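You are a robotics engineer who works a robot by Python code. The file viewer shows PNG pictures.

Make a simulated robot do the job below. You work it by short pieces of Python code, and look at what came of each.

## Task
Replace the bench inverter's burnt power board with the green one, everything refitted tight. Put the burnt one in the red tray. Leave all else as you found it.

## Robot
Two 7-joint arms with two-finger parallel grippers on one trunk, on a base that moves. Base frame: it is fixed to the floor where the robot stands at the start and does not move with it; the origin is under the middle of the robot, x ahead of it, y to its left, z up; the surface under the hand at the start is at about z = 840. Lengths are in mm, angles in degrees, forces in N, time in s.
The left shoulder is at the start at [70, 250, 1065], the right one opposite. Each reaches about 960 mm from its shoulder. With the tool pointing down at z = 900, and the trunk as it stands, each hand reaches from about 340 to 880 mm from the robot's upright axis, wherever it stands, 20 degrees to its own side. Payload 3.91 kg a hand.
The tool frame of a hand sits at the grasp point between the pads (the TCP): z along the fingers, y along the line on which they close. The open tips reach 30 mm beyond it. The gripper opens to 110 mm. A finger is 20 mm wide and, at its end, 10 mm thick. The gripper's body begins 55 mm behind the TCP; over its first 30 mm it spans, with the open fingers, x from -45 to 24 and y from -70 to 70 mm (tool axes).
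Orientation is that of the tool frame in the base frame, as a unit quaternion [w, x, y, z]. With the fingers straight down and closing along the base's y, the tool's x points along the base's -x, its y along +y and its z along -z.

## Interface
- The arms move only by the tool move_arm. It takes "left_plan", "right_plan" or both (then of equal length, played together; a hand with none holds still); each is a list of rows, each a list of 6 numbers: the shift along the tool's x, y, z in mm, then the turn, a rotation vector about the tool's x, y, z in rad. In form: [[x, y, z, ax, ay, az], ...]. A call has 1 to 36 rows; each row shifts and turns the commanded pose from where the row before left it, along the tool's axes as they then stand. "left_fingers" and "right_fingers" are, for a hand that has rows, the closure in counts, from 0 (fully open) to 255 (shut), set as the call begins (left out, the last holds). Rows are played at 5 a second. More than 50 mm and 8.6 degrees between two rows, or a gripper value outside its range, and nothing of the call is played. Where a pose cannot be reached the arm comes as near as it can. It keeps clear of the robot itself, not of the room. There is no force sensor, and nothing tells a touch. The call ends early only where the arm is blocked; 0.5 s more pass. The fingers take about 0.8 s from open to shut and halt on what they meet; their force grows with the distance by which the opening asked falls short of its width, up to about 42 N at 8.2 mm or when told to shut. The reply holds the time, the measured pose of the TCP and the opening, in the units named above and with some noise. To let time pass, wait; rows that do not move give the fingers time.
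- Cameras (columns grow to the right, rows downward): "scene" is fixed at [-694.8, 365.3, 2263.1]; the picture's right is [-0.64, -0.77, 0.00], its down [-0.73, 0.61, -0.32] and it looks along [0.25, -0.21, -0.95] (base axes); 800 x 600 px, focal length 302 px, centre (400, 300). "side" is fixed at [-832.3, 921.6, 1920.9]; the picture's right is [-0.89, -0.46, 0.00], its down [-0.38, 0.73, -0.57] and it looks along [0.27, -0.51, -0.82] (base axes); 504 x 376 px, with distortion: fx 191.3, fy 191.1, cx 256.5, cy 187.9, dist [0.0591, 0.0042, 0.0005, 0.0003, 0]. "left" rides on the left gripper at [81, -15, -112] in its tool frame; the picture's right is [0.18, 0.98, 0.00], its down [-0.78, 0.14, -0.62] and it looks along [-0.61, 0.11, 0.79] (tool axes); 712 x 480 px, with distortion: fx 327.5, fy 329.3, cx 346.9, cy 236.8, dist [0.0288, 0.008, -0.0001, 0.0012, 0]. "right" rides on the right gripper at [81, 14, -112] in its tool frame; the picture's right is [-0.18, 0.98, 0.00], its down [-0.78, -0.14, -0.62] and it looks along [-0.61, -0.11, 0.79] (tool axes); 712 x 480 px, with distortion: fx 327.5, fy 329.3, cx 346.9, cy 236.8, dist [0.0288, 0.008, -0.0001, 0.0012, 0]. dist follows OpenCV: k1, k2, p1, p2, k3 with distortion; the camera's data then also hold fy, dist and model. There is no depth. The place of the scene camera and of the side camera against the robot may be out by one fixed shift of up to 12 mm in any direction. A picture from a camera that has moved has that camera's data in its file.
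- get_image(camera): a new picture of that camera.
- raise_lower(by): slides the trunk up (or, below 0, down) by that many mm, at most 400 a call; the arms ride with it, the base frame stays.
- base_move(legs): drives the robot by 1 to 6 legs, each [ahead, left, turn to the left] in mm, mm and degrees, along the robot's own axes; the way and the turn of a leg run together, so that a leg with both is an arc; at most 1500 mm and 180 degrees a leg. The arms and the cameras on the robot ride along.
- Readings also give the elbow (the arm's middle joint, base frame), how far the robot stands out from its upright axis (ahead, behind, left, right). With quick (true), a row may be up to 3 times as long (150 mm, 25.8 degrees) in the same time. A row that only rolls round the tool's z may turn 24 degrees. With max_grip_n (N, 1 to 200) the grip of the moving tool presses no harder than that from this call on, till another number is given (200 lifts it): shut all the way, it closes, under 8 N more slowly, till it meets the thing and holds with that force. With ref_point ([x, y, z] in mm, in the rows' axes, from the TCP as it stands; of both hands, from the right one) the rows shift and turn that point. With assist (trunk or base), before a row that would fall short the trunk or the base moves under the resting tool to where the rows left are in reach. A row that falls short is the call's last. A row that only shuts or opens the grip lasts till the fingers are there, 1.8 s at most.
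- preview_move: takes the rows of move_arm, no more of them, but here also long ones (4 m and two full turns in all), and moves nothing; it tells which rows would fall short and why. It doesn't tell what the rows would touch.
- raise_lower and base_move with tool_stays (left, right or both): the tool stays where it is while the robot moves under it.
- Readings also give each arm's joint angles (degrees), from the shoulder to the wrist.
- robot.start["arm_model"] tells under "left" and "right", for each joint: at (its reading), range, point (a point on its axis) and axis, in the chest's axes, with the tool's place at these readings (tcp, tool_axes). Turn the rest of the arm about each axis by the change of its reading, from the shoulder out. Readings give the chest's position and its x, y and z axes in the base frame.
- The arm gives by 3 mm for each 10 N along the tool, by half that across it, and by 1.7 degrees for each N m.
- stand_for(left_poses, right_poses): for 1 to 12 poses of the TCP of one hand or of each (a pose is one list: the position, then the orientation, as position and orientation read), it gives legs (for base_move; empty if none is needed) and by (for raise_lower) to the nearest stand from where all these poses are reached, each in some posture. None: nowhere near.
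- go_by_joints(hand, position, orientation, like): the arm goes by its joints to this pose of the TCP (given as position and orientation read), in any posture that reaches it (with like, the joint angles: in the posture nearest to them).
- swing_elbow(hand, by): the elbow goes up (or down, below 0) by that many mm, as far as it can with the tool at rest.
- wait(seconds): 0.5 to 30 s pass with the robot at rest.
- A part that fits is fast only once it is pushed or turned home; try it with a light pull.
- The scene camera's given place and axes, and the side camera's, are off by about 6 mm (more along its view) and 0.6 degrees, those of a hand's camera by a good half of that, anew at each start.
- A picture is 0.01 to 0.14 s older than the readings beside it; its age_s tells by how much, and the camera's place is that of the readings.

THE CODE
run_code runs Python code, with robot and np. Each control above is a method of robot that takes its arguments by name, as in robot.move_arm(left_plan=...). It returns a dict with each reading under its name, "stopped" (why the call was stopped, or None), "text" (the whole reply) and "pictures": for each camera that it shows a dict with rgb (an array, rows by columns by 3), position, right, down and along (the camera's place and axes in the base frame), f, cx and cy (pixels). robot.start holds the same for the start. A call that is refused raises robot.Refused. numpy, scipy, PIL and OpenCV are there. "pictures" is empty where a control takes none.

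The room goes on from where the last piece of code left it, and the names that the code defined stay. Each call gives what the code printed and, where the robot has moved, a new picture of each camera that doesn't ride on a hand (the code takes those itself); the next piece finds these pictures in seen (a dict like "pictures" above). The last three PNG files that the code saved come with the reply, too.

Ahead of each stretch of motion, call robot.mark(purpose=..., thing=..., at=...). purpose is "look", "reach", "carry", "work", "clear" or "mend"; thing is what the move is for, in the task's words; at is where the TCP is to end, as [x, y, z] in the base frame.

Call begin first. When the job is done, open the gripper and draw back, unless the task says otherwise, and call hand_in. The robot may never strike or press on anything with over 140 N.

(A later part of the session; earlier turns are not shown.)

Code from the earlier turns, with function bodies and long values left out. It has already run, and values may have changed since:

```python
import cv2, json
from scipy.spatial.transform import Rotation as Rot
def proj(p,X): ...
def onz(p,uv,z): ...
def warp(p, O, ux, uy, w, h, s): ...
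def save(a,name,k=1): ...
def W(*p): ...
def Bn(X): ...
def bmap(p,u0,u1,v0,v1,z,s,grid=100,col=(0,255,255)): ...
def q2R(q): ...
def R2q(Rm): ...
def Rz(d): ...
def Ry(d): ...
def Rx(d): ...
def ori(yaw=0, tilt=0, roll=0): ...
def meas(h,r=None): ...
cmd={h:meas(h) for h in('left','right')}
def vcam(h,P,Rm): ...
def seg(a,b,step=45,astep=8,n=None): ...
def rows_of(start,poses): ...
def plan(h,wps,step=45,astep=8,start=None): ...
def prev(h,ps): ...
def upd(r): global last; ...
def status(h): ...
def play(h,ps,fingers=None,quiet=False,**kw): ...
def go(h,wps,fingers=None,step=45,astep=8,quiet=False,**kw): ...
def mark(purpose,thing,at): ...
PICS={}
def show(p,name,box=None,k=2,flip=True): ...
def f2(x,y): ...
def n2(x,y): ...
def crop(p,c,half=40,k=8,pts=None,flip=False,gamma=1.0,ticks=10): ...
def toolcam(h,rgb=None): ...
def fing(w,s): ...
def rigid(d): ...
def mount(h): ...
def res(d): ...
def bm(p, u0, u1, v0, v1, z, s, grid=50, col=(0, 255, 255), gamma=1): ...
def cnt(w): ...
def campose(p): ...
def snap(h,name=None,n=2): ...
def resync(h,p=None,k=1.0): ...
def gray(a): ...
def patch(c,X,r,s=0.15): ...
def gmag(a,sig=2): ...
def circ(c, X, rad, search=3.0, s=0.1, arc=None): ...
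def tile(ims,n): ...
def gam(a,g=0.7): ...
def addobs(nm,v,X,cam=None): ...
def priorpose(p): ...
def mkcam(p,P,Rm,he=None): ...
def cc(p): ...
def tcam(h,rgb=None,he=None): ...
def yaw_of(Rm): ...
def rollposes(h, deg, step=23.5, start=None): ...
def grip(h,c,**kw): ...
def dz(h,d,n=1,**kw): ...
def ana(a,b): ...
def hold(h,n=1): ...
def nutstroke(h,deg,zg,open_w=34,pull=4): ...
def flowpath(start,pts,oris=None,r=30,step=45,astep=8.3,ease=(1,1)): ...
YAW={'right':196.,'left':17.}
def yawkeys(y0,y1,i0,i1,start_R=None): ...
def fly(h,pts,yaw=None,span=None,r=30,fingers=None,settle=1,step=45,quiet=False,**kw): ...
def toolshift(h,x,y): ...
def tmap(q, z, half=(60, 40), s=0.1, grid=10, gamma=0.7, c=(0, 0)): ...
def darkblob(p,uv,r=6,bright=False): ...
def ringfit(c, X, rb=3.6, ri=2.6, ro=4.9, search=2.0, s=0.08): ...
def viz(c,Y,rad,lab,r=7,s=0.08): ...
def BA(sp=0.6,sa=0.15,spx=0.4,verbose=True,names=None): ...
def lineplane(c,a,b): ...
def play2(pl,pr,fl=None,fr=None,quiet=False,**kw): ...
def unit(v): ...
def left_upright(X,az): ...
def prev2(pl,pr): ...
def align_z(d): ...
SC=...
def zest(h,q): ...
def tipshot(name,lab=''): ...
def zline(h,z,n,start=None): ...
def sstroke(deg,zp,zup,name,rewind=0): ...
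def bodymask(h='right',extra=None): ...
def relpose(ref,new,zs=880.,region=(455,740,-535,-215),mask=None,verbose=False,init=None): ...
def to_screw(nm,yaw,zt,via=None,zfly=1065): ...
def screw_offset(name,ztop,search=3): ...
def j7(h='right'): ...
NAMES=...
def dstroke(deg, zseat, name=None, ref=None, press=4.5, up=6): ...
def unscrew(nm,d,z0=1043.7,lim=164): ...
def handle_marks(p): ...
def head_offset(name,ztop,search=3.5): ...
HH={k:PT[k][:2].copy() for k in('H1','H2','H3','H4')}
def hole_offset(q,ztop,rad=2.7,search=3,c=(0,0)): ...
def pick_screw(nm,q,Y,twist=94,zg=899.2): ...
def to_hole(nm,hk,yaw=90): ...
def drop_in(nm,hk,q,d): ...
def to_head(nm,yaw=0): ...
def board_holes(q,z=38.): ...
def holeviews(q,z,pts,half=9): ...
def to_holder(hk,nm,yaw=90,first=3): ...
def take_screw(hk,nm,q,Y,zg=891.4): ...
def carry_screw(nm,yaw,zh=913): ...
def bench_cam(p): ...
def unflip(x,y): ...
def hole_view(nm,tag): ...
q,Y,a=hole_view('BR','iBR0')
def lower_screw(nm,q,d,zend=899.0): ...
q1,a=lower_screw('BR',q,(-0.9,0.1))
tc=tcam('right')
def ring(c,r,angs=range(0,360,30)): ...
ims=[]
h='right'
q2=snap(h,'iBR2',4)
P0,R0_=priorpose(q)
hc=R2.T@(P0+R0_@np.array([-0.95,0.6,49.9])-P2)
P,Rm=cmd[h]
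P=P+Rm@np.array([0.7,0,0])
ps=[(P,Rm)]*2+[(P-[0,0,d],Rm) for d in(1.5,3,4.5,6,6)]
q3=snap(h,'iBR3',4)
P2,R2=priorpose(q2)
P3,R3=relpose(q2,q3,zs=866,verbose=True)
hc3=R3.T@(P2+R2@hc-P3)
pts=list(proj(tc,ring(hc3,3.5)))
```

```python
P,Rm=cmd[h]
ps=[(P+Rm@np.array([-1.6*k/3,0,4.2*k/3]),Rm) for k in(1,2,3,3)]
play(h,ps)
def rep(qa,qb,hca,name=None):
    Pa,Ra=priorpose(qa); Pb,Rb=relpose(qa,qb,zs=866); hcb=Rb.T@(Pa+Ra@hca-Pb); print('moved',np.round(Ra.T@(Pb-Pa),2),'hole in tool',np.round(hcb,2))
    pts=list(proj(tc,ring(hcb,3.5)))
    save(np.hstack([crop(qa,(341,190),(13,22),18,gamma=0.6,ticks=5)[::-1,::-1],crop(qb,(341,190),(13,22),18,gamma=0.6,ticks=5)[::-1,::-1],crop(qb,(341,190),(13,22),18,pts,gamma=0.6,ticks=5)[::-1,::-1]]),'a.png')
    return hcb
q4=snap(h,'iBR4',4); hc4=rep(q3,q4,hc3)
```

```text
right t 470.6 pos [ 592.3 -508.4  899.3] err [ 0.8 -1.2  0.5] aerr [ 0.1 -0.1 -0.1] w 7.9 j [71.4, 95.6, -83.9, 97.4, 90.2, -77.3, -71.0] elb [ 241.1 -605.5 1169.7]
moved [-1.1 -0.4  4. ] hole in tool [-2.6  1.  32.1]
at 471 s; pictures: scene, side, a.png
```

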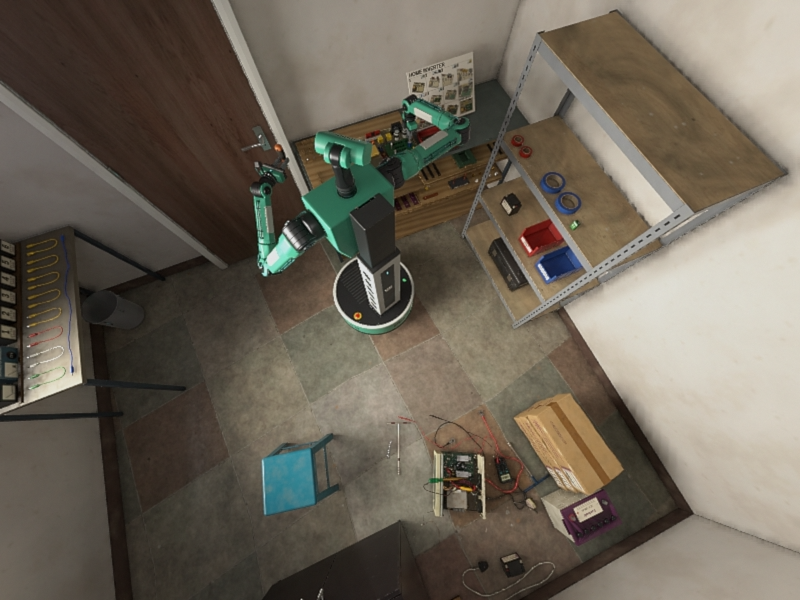

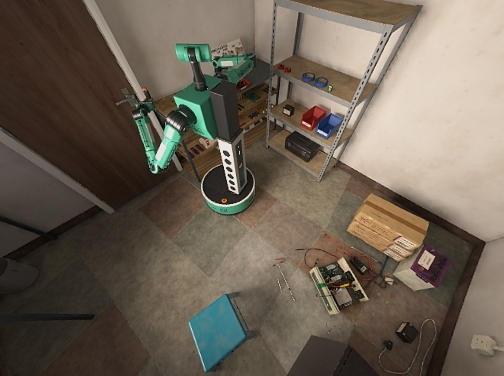

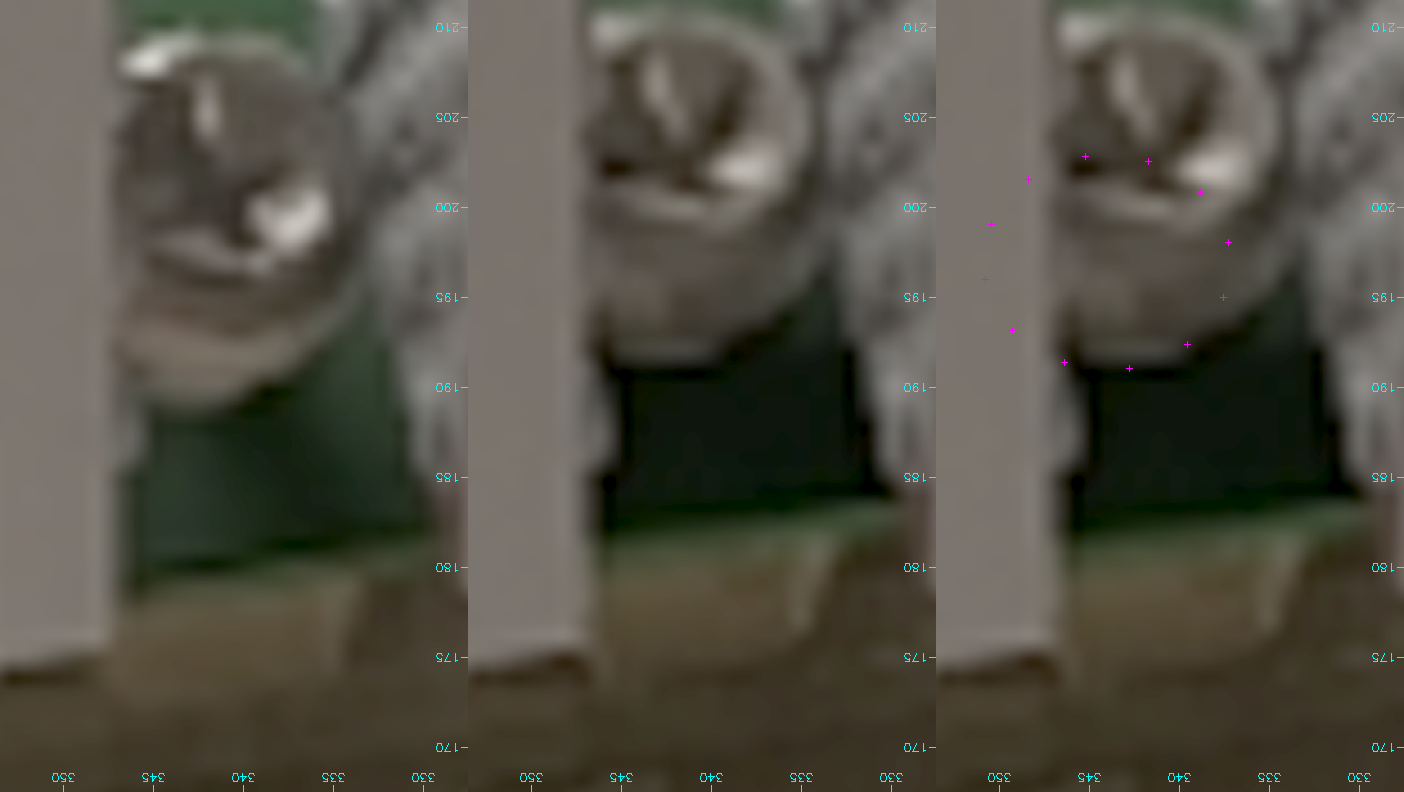

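```python
def roll_about(h,deg,c,step=23.0):
    # deg>0 anticlockwise from above, about the tool-frame point c=(x,y)
    n=int(np.ceil(abs(deg)/step)); rows=[[0,0,0,0,0,float(np.radians(-deg/n))]]*n+[[0,0,0,0,0,0]]
    r=upd(robot.move_arm(**{h+'_plan':rows},ref_point=[float(c[0]),float(c[1]),0.]))
    P,Rm=cmd[h]; c3=np.array([c[0],c[1],0.]); R2=Rm@Rz(-deg); cmd[h]=(P+Rm@c3-R2@c3,R2); YAW[h]+=deg
    if r.get('stopped'): print(r['text']); raise RuntimeError('stopped')
    status(h)
def pull_test(nm,tag,d=3):
    h='right'; qa=snap(h,tag+'a',3); ps=zline(h,cmd[h][0][2]+d,2); play(h,ps+[ps[-1]],quiet=True)
    qb=snap(h,tag+'b',3); up=(relpose(qa,qb,zs=866)[0]-priorpose(qa)[0])[2]; print('pull',d,'rose',round(up,2))
    return up,np.hstack([crop(x,(341,192),(16,22),14,gamma=0.6,ticks=5)[::-1,::-1] for x in(qa,qb)])
mark('work',NAMES['BR'],cmd[h][0])
roll_about(h,-228,(-2.3,0.6))
up,a=pull_test('BR','tBR',3.5); save(a,'a.png')
```

```text
right t 473.6 pos [ 593.2 -503.4  898. ] err [ 1.  -0.4 -0.8] aerr [-0.2 -0.5 -0.1] w 7.9 j [63.5, 95.6, -76.2, 98.2, 90.3, -76.7, 158.0] elb [ 241.5 -607.5 1171.7]
pull 3.5 rose 0.02
at 477 s; pictures: scene, side, a.png
```

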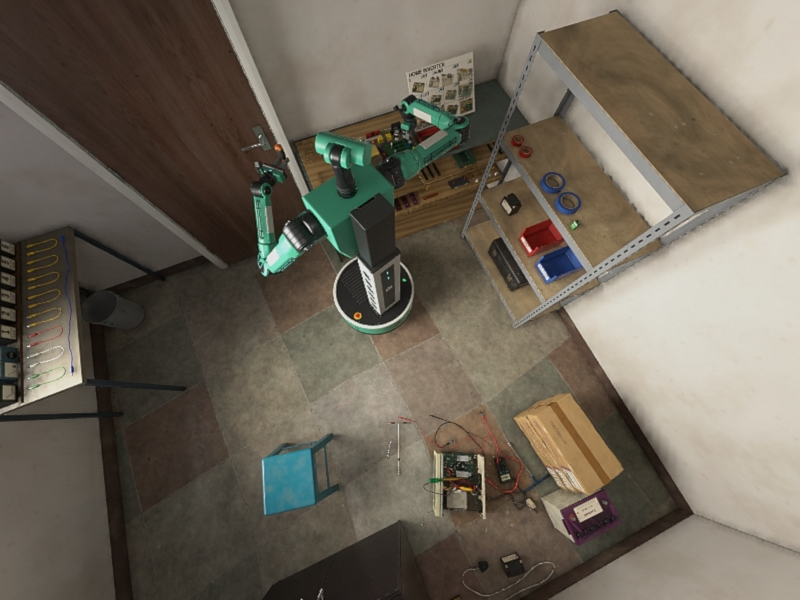

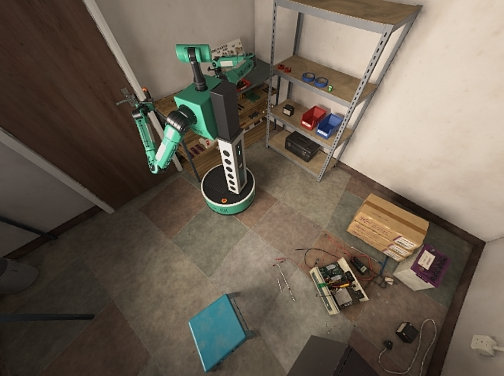

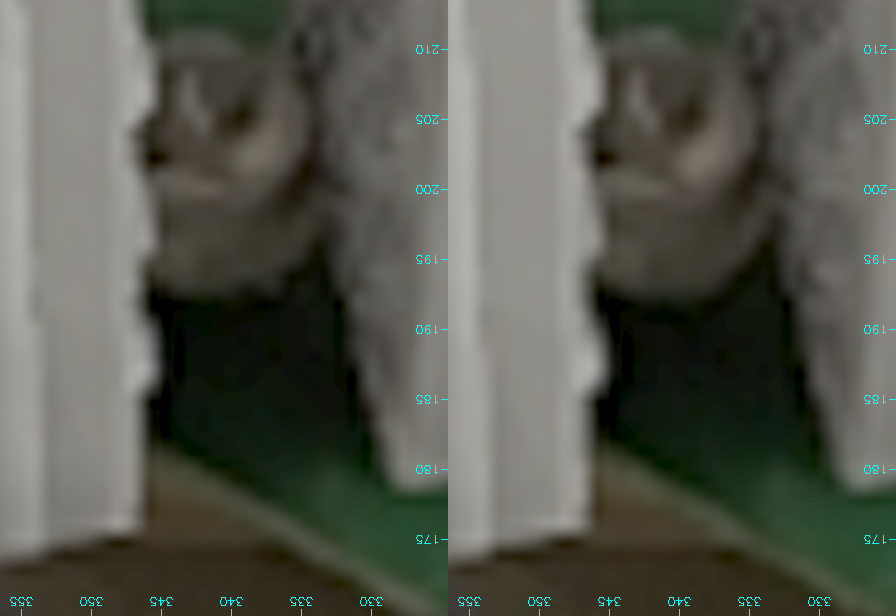

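```python
def leave_to_holder(prev_nm,hk,nm,yaw=0):
    h='right'; mark('clear',NAMES[prev_nm],cmd[h][0]+[0,0,40])
    play(h,zline(h,cmd[h][0][2]-2.5,1),quiet=True) if False else None
    grip(h,cnt(13.5),quiet=True)
    mark('reach',NAMES[nm],[*HH[hk],891.5]); P=cmd[h][0]; y0=YAW[h]
    up=flowpath(cmd[h],[[P[0],P[1],935]],None,ease=(1,0))
    ps=flowpath(up[-1],[[P[0],P[1],975],[*HH[hk],975],[*HH[hk],904]],yawkeys(y0,yaw,0.2,2.5),r=25,ease=(0,1))
    play(h,up+ps+[ps[-1]]); YAW[h]=yaw
    return head_offset(hk+'p0',865.3)
q,Y,a=leave_to_holder('BR','H3','FR'); save(a,'a.png')
P_,R_=priorpose(q); print(P_, 'expected',R_.T@(np.array([*HH['H3'],865.3])-P_))
```

```text
right t 482.8 pos [674.   25.4 902.8] err [-2.2  0.7 -1.2] aerr [-0.2 -0.1  0.2] w 13.8 j [74.8, 33.1, -76.5, 87.3, 76.6, -94.3, 69.0] elb [ 518.5 -312.9 1073.5]
H3p0 head in tool [-2.4 -0.2 37.7]
[672.7  25.  903. ] expected [-3.4 -0.2 37.8]
at 483 s; pictures: scene, side, a.png
```

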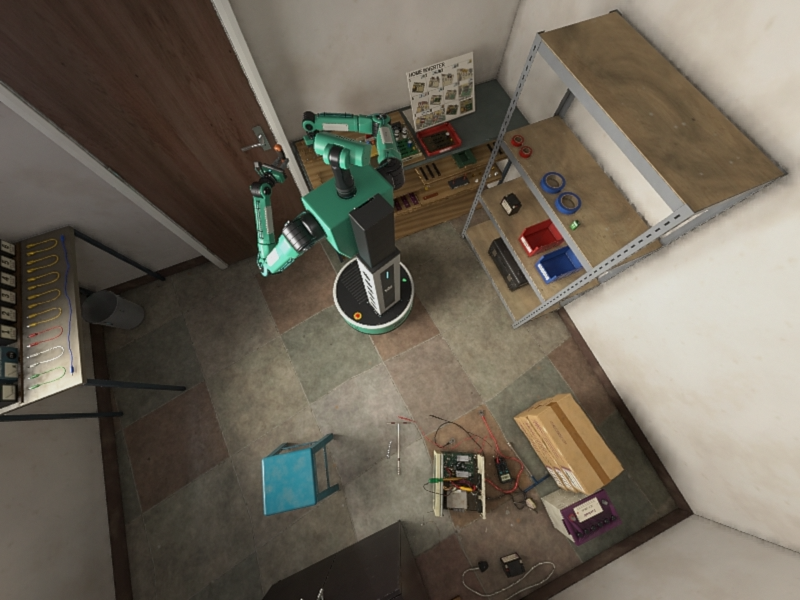

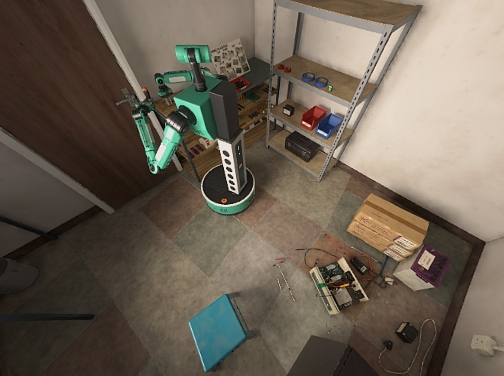

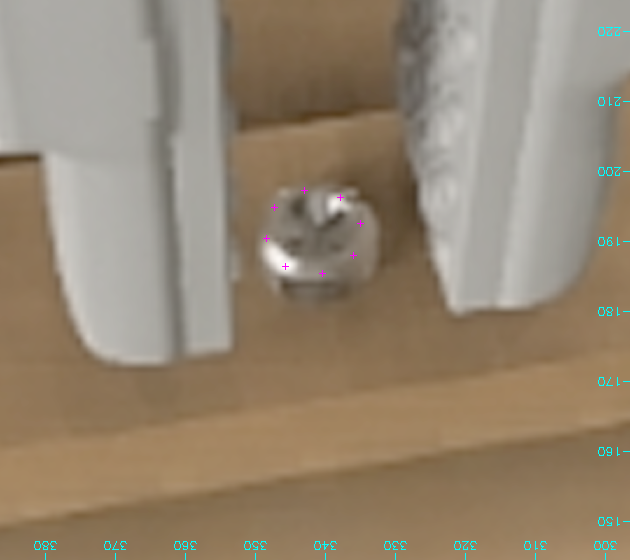

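```python
a=take_screw('H3','FR',q,(-2.5,-0.4),891.0)
def inhand(q1):
    z=priorpose(q1)[0][2]-865.3
    Y=ringfit(tcam('right',q1['rgb']),np.array([0,0.3,z]),search=2.5); print('in hand',np.round(Y,2))
    pts=list(proj(tc,ring(Y,3.6)))
    return Y,np.hstack([crop(q1,(341,195),(13,18),18,gamma=0.6,ticks=5)[::-1,::-1],crop(q1,(341,195),(13,18),18,pts,gamma=0.6,ticks=5)[::-1,::-1]])
IH,a=inhand(PICS['H3p1']); IH0,a0=inhand(PICS['H4p1']); save(np.hstack([a,a0]),'a.png')
print(relpose(q,PICS['H3p1'],zs=855,region=(430,860,-220,140))[0],priorpose(PICS['H3p1'])[0])
```

```text
right t 484.8 pos [676.2  24.9 891.9] err [0.3 0.3 0.9] aerr [-0.  -0.  -0.4] w 7.9 j [73.5, 32.7, -76.8, 85.8, 75.7, -92.8, 68.4] elb [ 517.8 -311.1 1070.5]
in hand [ 0.8  0.7 26.5]
in hand [-2.1  0.6 27.3]
[675.7  24.9 891.7] [676.   25.3 891.8]
at 485 s; pictures: scene, side, a.png
```

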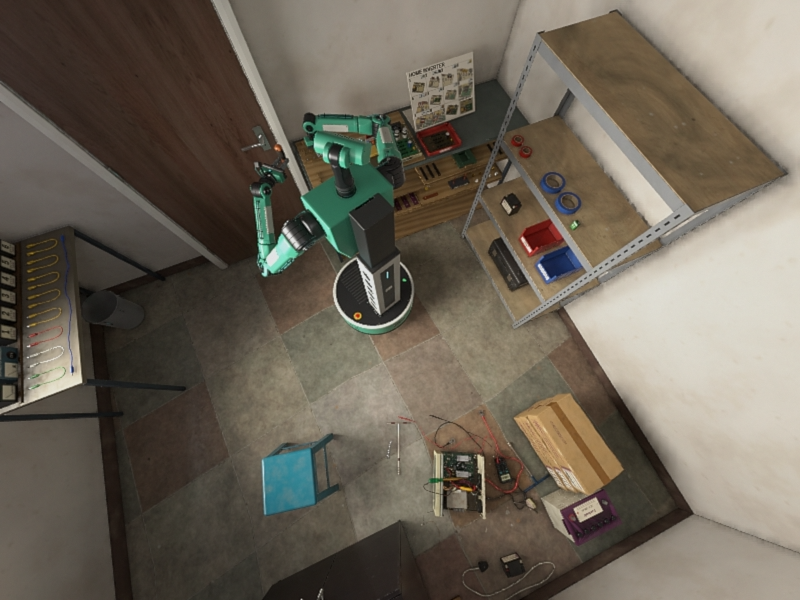

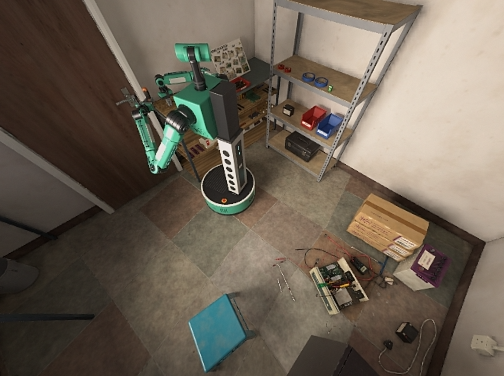

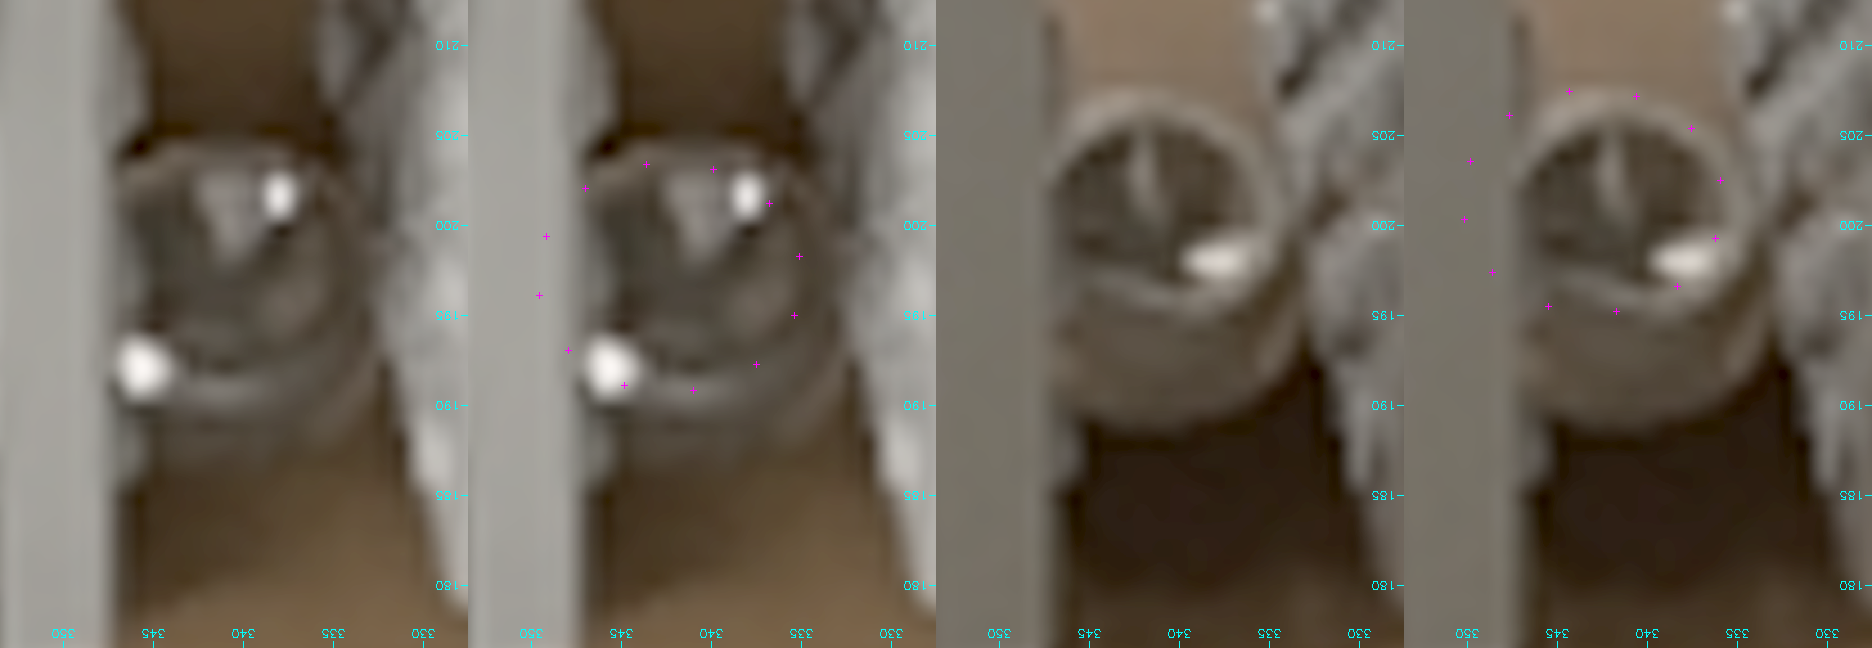

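```python
def hole_view2(nm,tag,IH):
    h='right'; q=snap(h,tag,4); P_,R_=priorpose(q); z=P_[2]-866.5
    e=R_.T@(np.array([*SC[nm],866.5])-P_); print('expected hole',np.round(e,2),'screw end',np.round(IH+[0,0,15],2))
    pts=list(proj(tc,ring(e,3.5)))+list(proj(tc,ring(IH+[0,0,15],2.2,range(-90,91,45))))
    a=np.hstack([crop(q,(341,188),(13,22),18,gamma=0.6,ticks=5)[::-1,::-1],crop(q,(341,188),(13,22),18,pts,gamma=0.6,ticks=5)[::-1,::-1]])
    b=tmap(q,z,(11.88,8),0.03,grid=2,gamma=0.55,c=(-3,0))
    return q,tile([a,b],2)
IH=np.array([0.6,0.4,26.5])
ps=carry_screw('FR',90,911); play('right',ps); YAW['right']=90
q,a=hole_view2('FR','iFR0',IH); save(a,'a.png')
```

```text
right t 489.2 pos [ 479.4 -506.6  908.1] err [ 0.3 -0.6 -2.9] aerr [-0.2 -0.  -0.2] w 7.9 j [67.9, 110.8, -85.1, 115.1, 90.2, -72.4, -68.2] elb [ 143.4 -615.5 1214.1]
expected hole [-0.9  0.8 41.9] screw end [ 0.6  0.4 41.5]
at 489 s; pictures: scene, side, a.png
```

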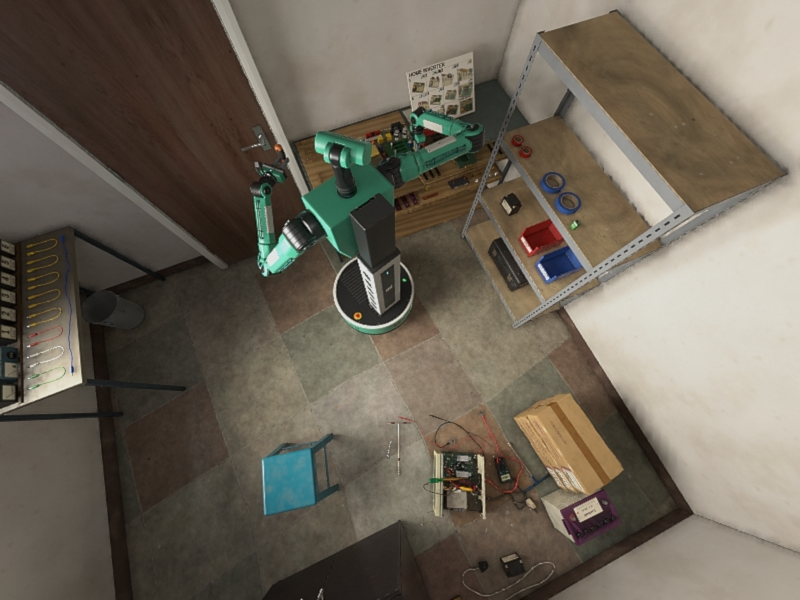

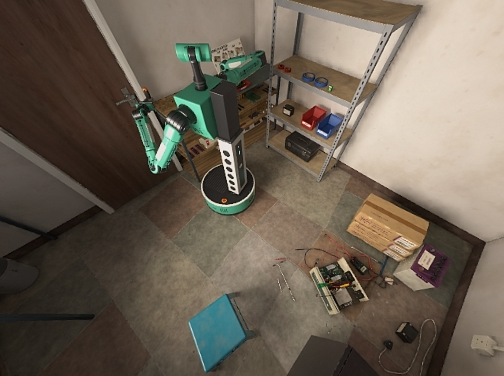

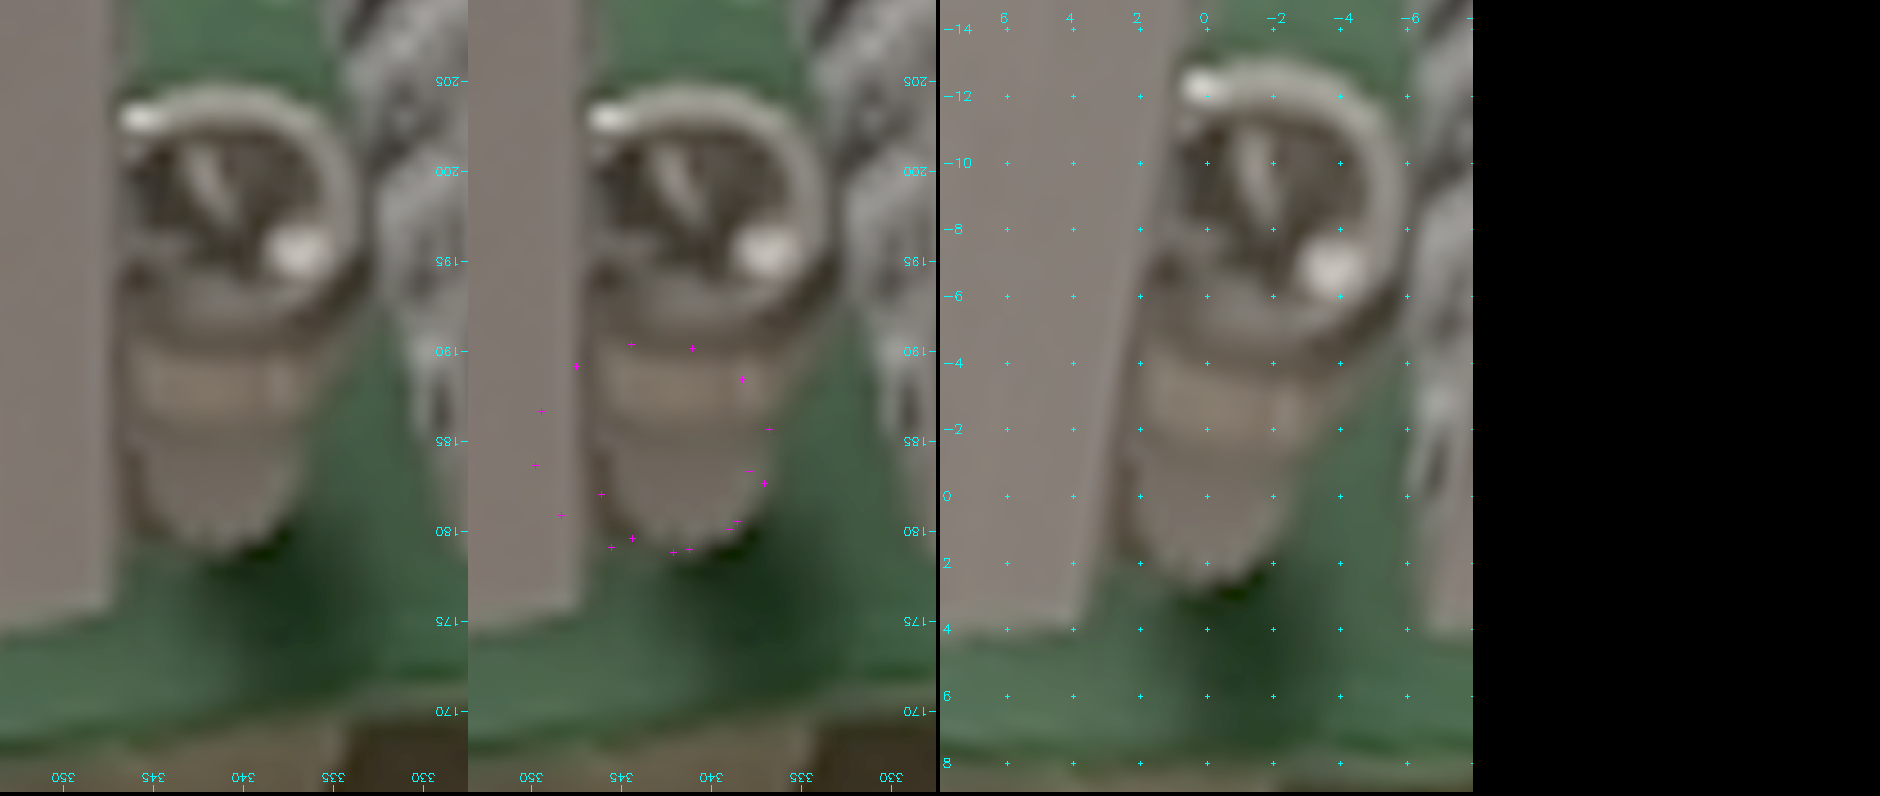

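```python
P_,R_=priorpose(q); z=P_[2]-866.5
qb=PICS['iBR0']; Pb,Rb=priorpose(qb); zb=Pb[2]-866.5
A1=tmap(q,z,(25,45),0.06,grid=5,gamma=0.6,c=(-10,-20))
A2=tmap(qb,zb,(25,45),0.06,grid=5,gamma=0.6,c=(-10,92))
save(np.vstack([A1,A2]),'a.png')
Pn,Rn=relpose(qb,q,zs=866.5,region=(468,600,-516,-340),verbose=True); print(Pn,P_)
Xh=onz(cc(qb),proj(tcam('right'),[[-1.6,113.2,50.8]]),866.5)[0]; print(Xh, Rn.T@(Xh-Pn))
```

```text
40 pts, median res 20.0
[ 471.3 -506.9  906.1] [ 479.9 -506.8  908.4]
[ 478.7 -504.5  866.5] [-2.2 -3.2 40.2]
at 489 s; pictures: a.png
```

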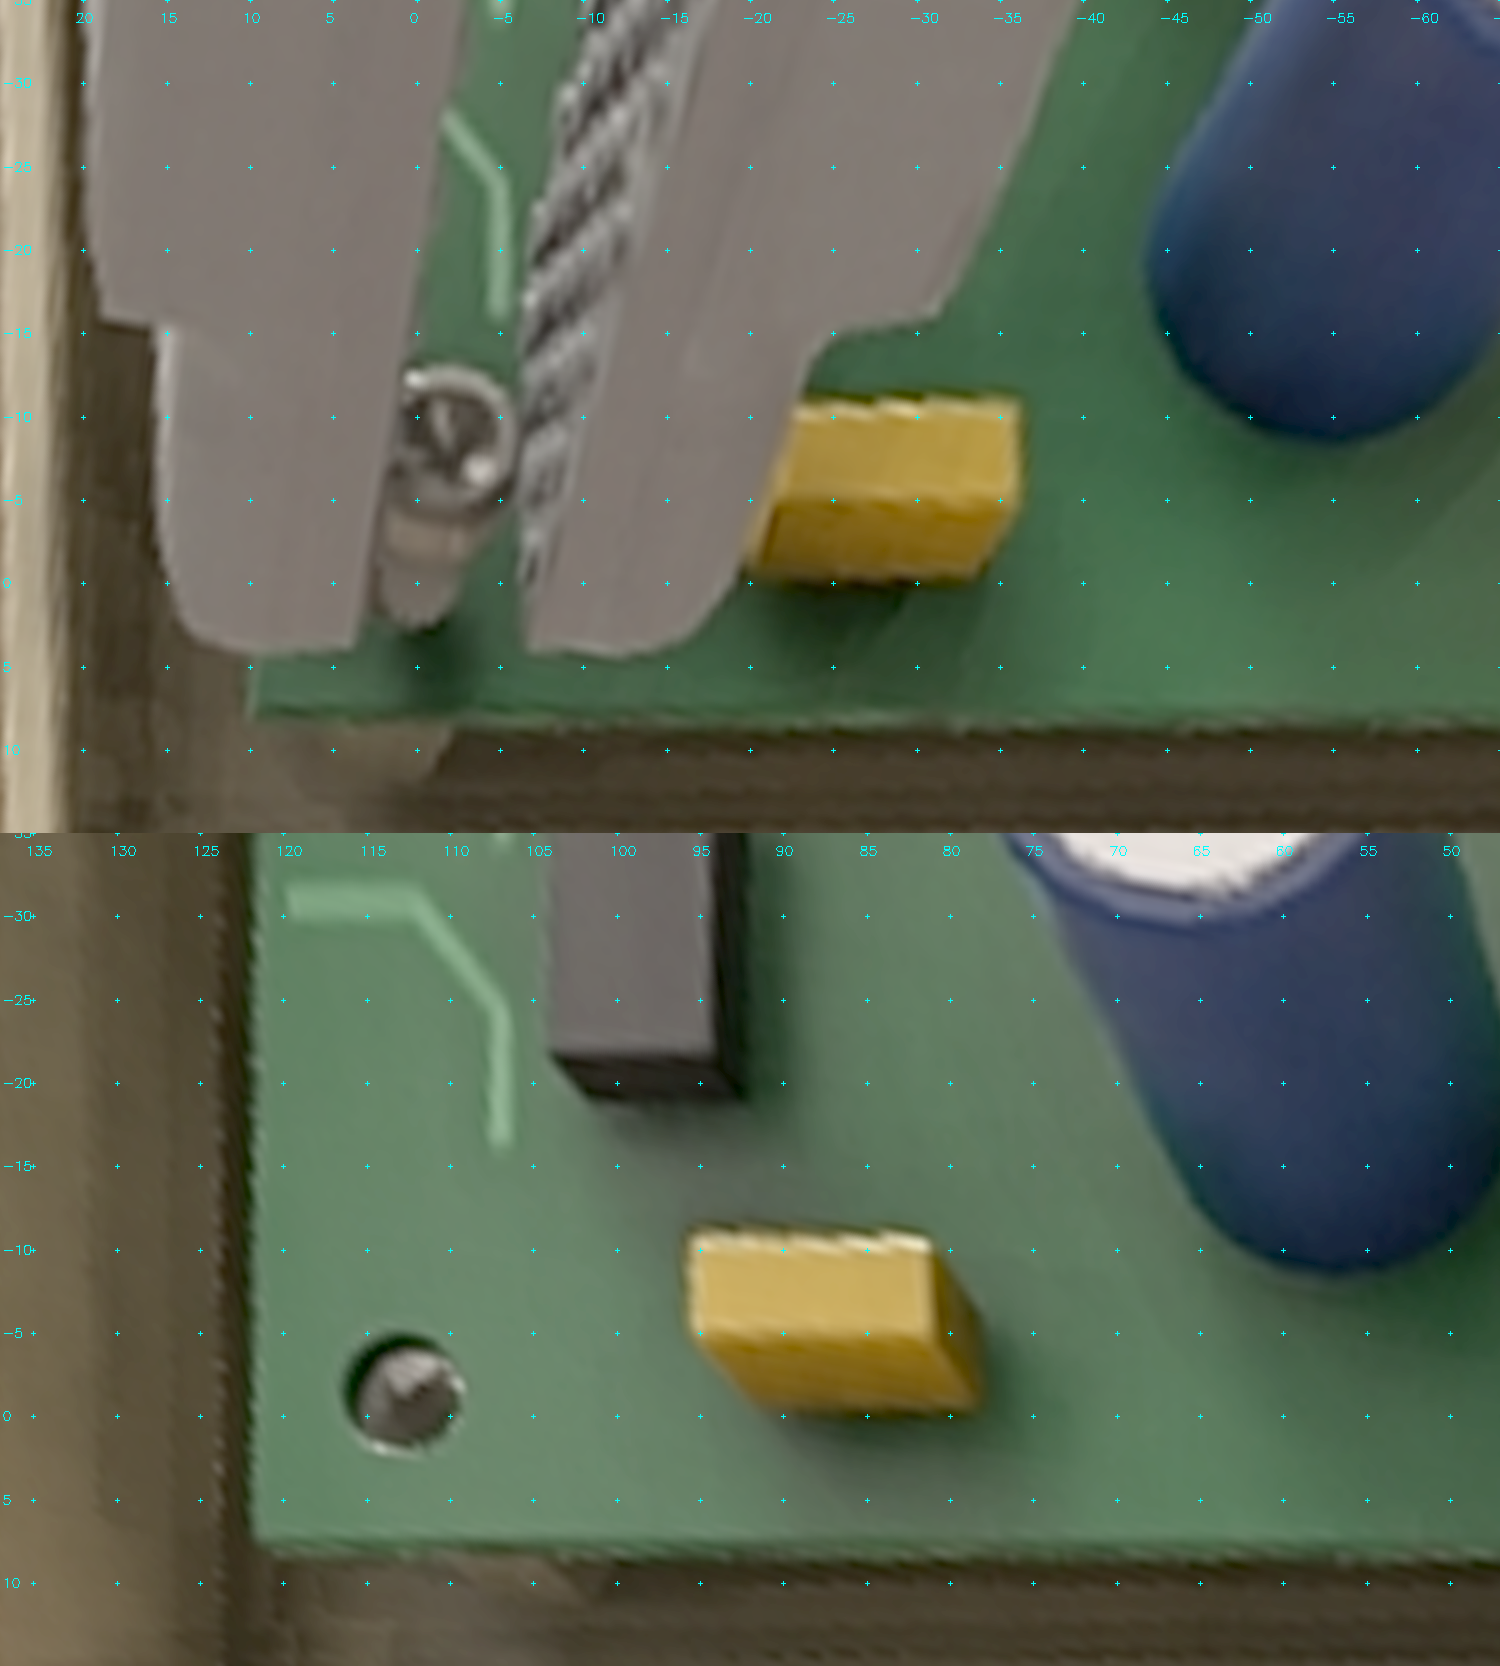

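```python
def insert(nm,q,d,IH):
    h='right'; resync(h,q,0.8); P0,R0_=priorpose(q); z0=P0[2]-866.5      # board in tool z
    gap=z0-(IH[2]+15); total=z0-(IH[2]+6.7)
    P,Rm=cmd[h]; P=P+Rm@np.array([d[0],d[1],0]); d1=gap+4.2
    up=max(0,1.0-gap)
    ps=[(P+[0,0,up],Rm)]*(2 if gap<3 else 1)+[(P+[0,0,up-(d1+up)*k/3],Rm) for k in(1,2,3,3)]
    play(h,ps,quiet=True)
    q1=snap(h,'i'+nm+'1',3); got=(R0_.T@(relpose(q,q1,zs=866)[0]-P0)); print('step1 moved',np.round(got,2),'asked',np.round([d[0],d[1],d1],2))
    ims=[q,q1]
    ok=got[2]>d1-1.0
    if ok:
        play(h,[(P-[0,0,d1+(total+0.6-d1)*k/2],Rm) for k in(1,2,2)],quiet=True)
        q2=snap(h,'i'+nm+'2',3); P1,R1=priorpose(q1); got2=R1.T@(relpose(q1,q2,zs=866)[0]-P1); print('step2 moved',np.round(got2,2),'asked',round(total+0.6-d1,2)); ims.append(q2)
        ok=got2[2]>total+0.6-d1-1.8
    return ok,np.hstack([crop(x,(341,190),(13,22),14,gamma=0.6,ticks=5)[::-1,::-1] for x in ims])
ok,a=insert('FR',q,(-1.2,0.5),IH); print(ok)
if ok:
    mark('work',NAMES['FR'],cmd[h][0]); deg=-(160-j7()); ps=rollposes(h,deg); play(h,ps+[ps[-1]]); YAW[h]+=deg
    up,b=pull_test('FR','tFR',3.5); a=tile([a,b],2)
save(a,'a.png')
```

```text
step1 moved [-1.6  0.3  3. ] asked [-1.2  0.5  4.6]
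False
at 491 s; pictures: scene, side, a.png
```

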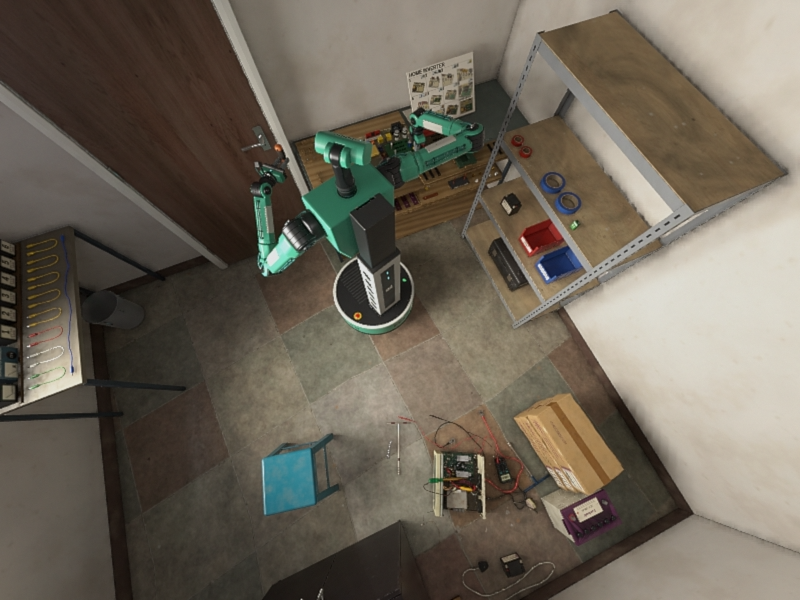

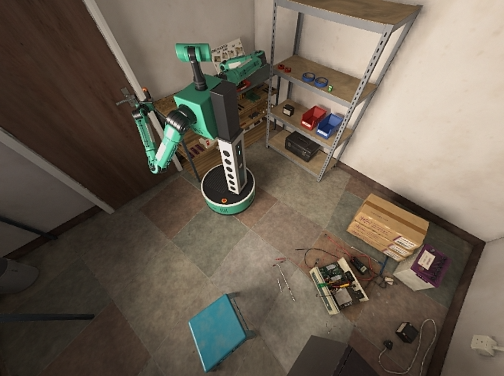

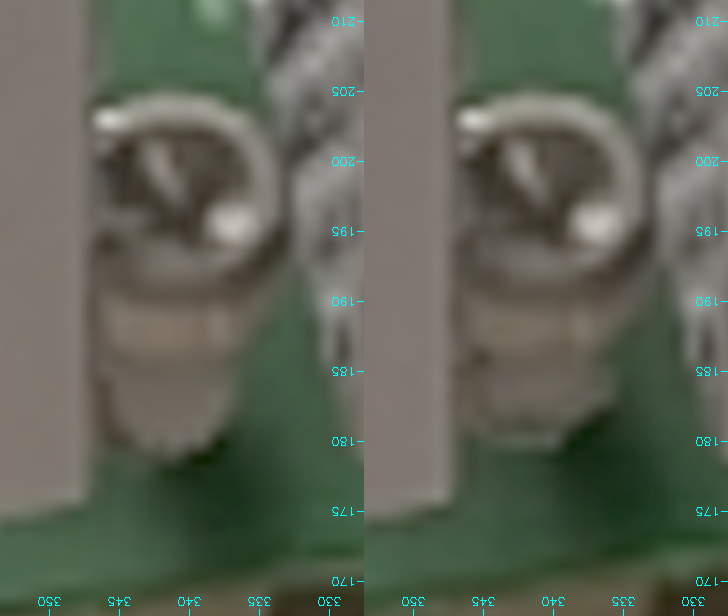

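```python
ims=[]
for k in ['pBR1','pBR2','pBR3','pBR4','pBR5','pBR0','iBR0','iBR2','iBR3','iBR4','tBRa','gb5','gb6','empty']:
    c=cc(PICS[k]); a=bm(c,SC['FR'][0]-8,SC['FR'][0]+8,SC['FR'][1]-8,SC['FR'][1]+8,866.3,0.05,grid=0,gamma=0.7)
    cv2.putText(a,k+str(np.round(np.array(c['position'])-[*SC['FR'],866])),(3,14),0,0.45,(255,255,0),1); cv2.drawMarker(a,(160,160),(0,255,255),0,6,1); ims.append(a)
save(tile(ims,5),'a.png')
```

```text
at 491 s; pictures: a.png
```

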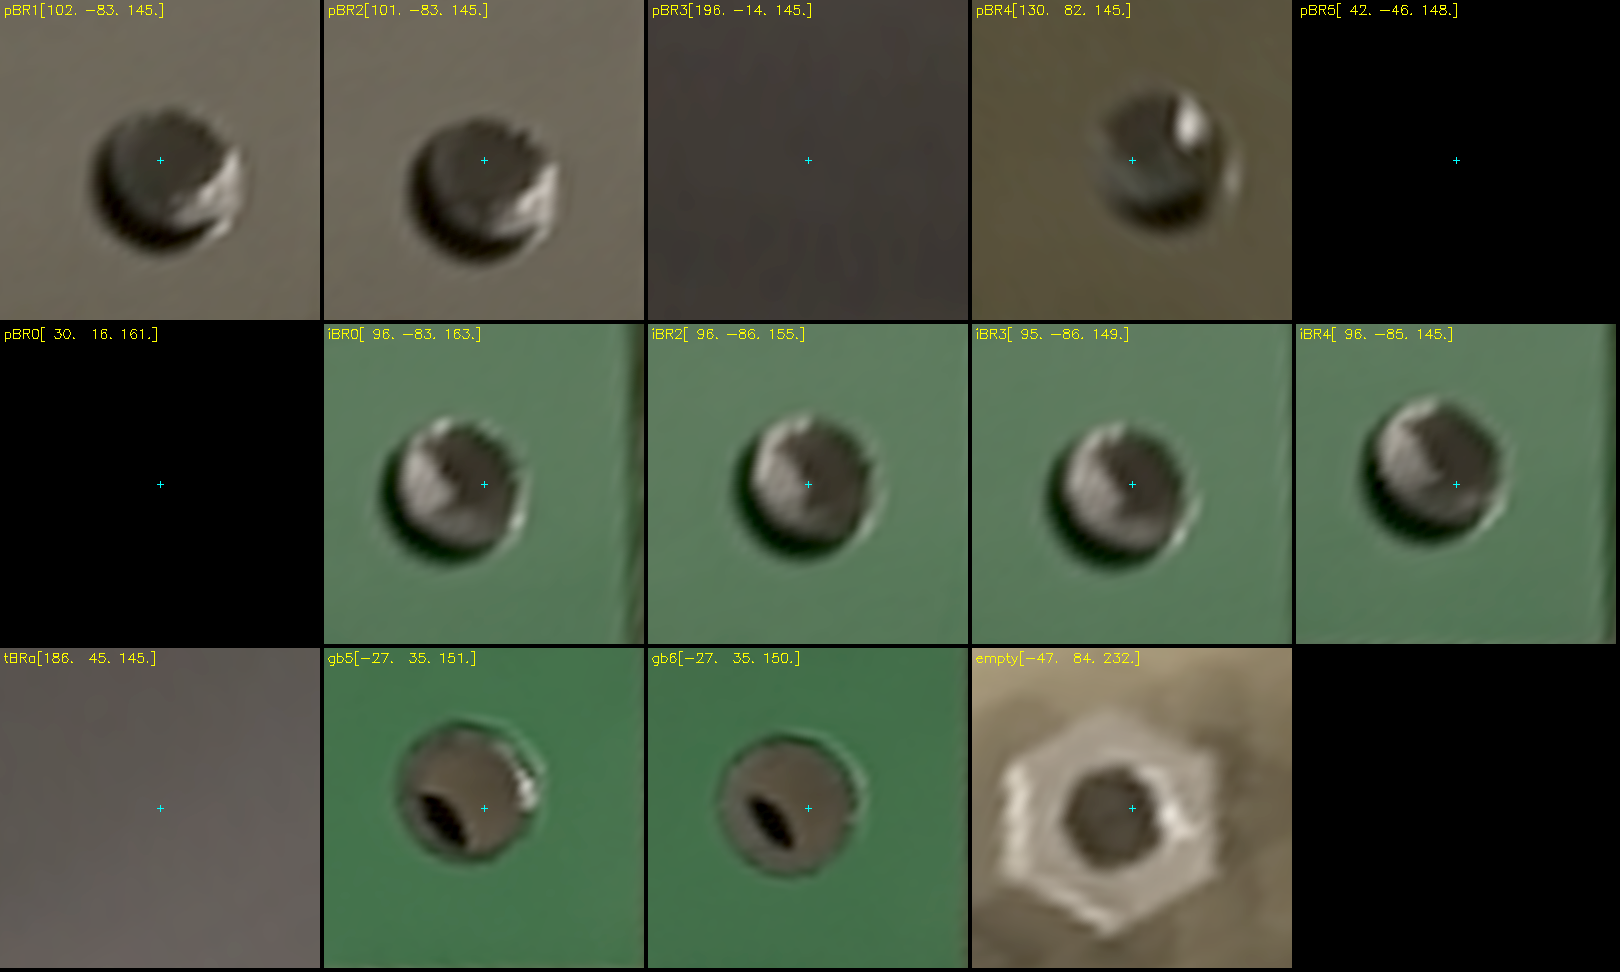

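```python
q1=snap(h,'iFR1',8); status(h); print(priorpose(q1)[0],priorpose(q)[0],cmd[h][0])
P0,R0_=priorpose(q); P1,R1=relpose(q,q1,zs=866,verbose=True); print(R0_.T@(P1-P0), np.degrees(Rot.from_matrix(R0_.T@R1).as_rotvec()))
z1=P1[2]-866.5
q3=PICS['iBR3']
save(np.hstack([tmap(q1,z1,(12,9),0.03,grid=2,gamma=0.5,c=(-2,0)),tmap(q,P0[2]-866.5,(12,9),0.03,grid=2,gamma=0.5,c=(-2,0)),tmap(q3,36.3,(12,9),0.03,grid=2,gamma=0.5,c=(-2,0))]),'a.png')
```

```text
right t 490.6 pos [ 479.7 -505.   906.2] err [0.4 0.4 1.9] aerr [-0.2  0.  -0. ] w 7.9 j [67.6, 110.8, -85.4, 115.4, 89.8, -71.8, -67.7] elb [ 142.2 -612.6 1211.4]
[ 479.2 -504.8  905.9] [ 479.9 -506.8  908.4] [ 479.3 -505.5  904.3]
92 pts, median res 0.27
[-1.1  0.6  2.2] [-0.4  0.5 -0.1]
at 491 s; pictures: a.png
```

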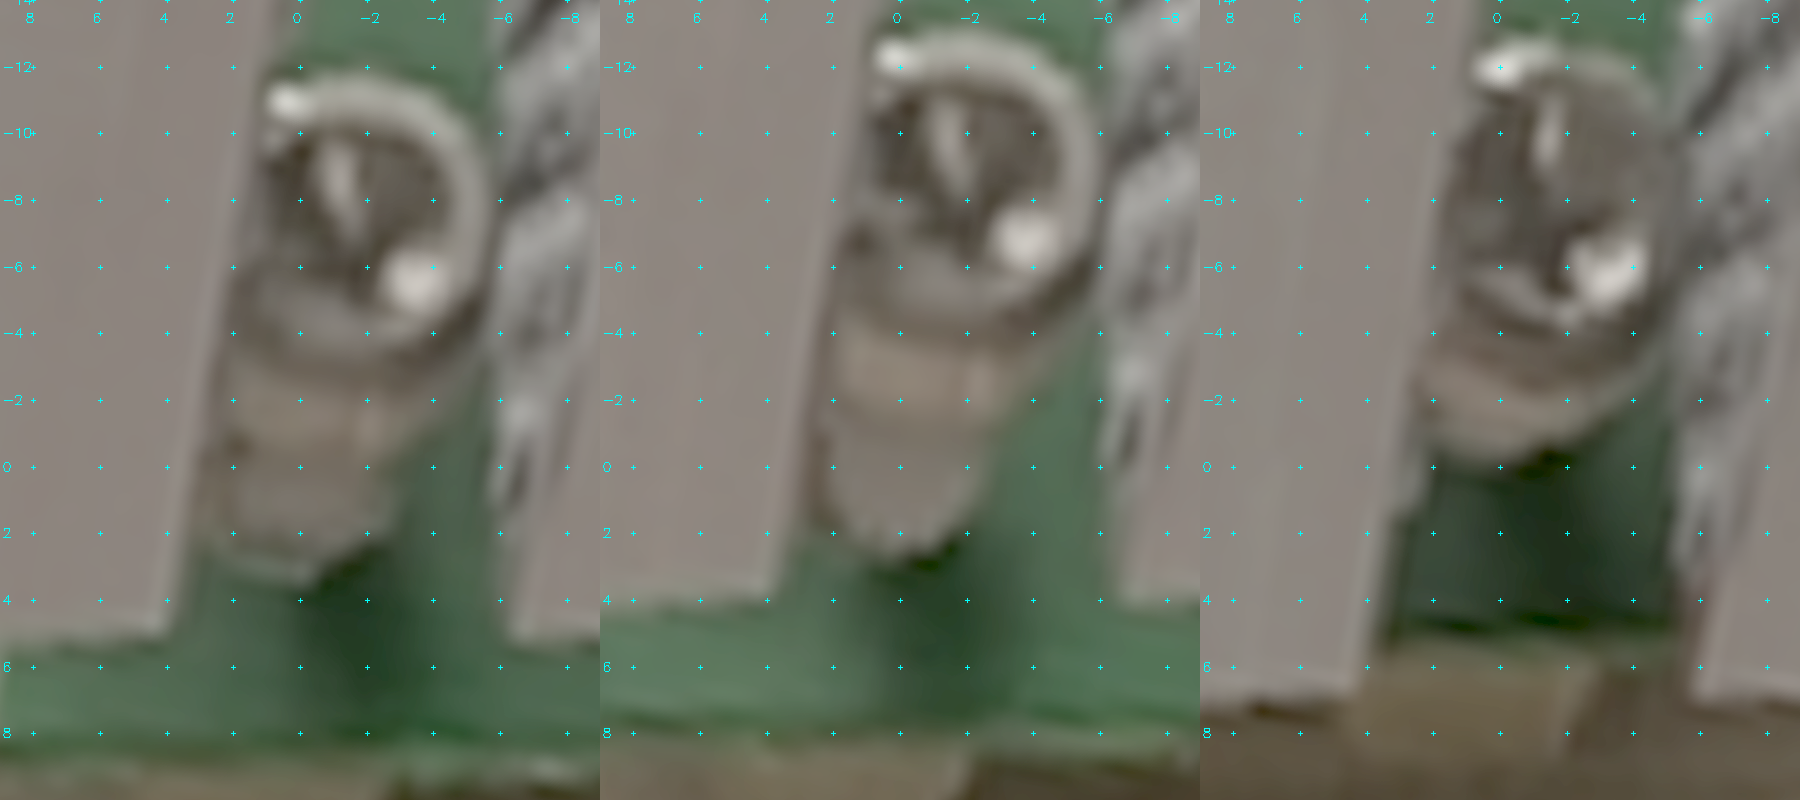

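```python
def nudge(nm,q1,d,ease=2.0,down=2.5):
    h='right'; P,Rm=cmd[h]; Pn=P+Rm@np.array([d[0],d[1],0])
    ps=[(P+[0,0,ease],Rm),(Pn+[0,0,ease],Rm),(Pn+[0,0,ease],Rm),(Pn,Rm),(Pn-[0,0,down/2],Rm),(Pn-[0,0,down/2],Rm)]
    play(h,ps); q2=snap(h,'i'+nm+'n',5); P1,R1=priorpose(q1); P2,R2=relpose(q1,q2,zs=866); got=R1.T@(P2-P1); print('moved',np.round(got,2),'prior z',priorpose(q2)[0][2],'cmd z',cmd[h][0][2])
    return q2,got,np.hstack([tmap(x,zz-866.5,(12,9),0.03,grid=2,gamma=0.5,c=(-2,0)) for x,zz in((q1,P1[2]),(q2,P2[2]))])
q2,got,a=nudge('FR',q1,(-0.8,0)); save(a,'a.png')
```

```text
right t 491.9 pos [ 479.1 -504.6  907.9] err [-0.2  0.1  4.8] aerr [-0.1 -0.2 -0. ] w 7.9 j [67.6, 110.7, -85.2, 115.2, 90.0, -71.9, -67.8] elb [ 142.2 -612.6 1211.4]
moved [-1.2 -0.5 -1.5] prior z 907.9935179882405 cmd z 903.0619241953362
at 492 s; pictures: scene, side, a.png
```

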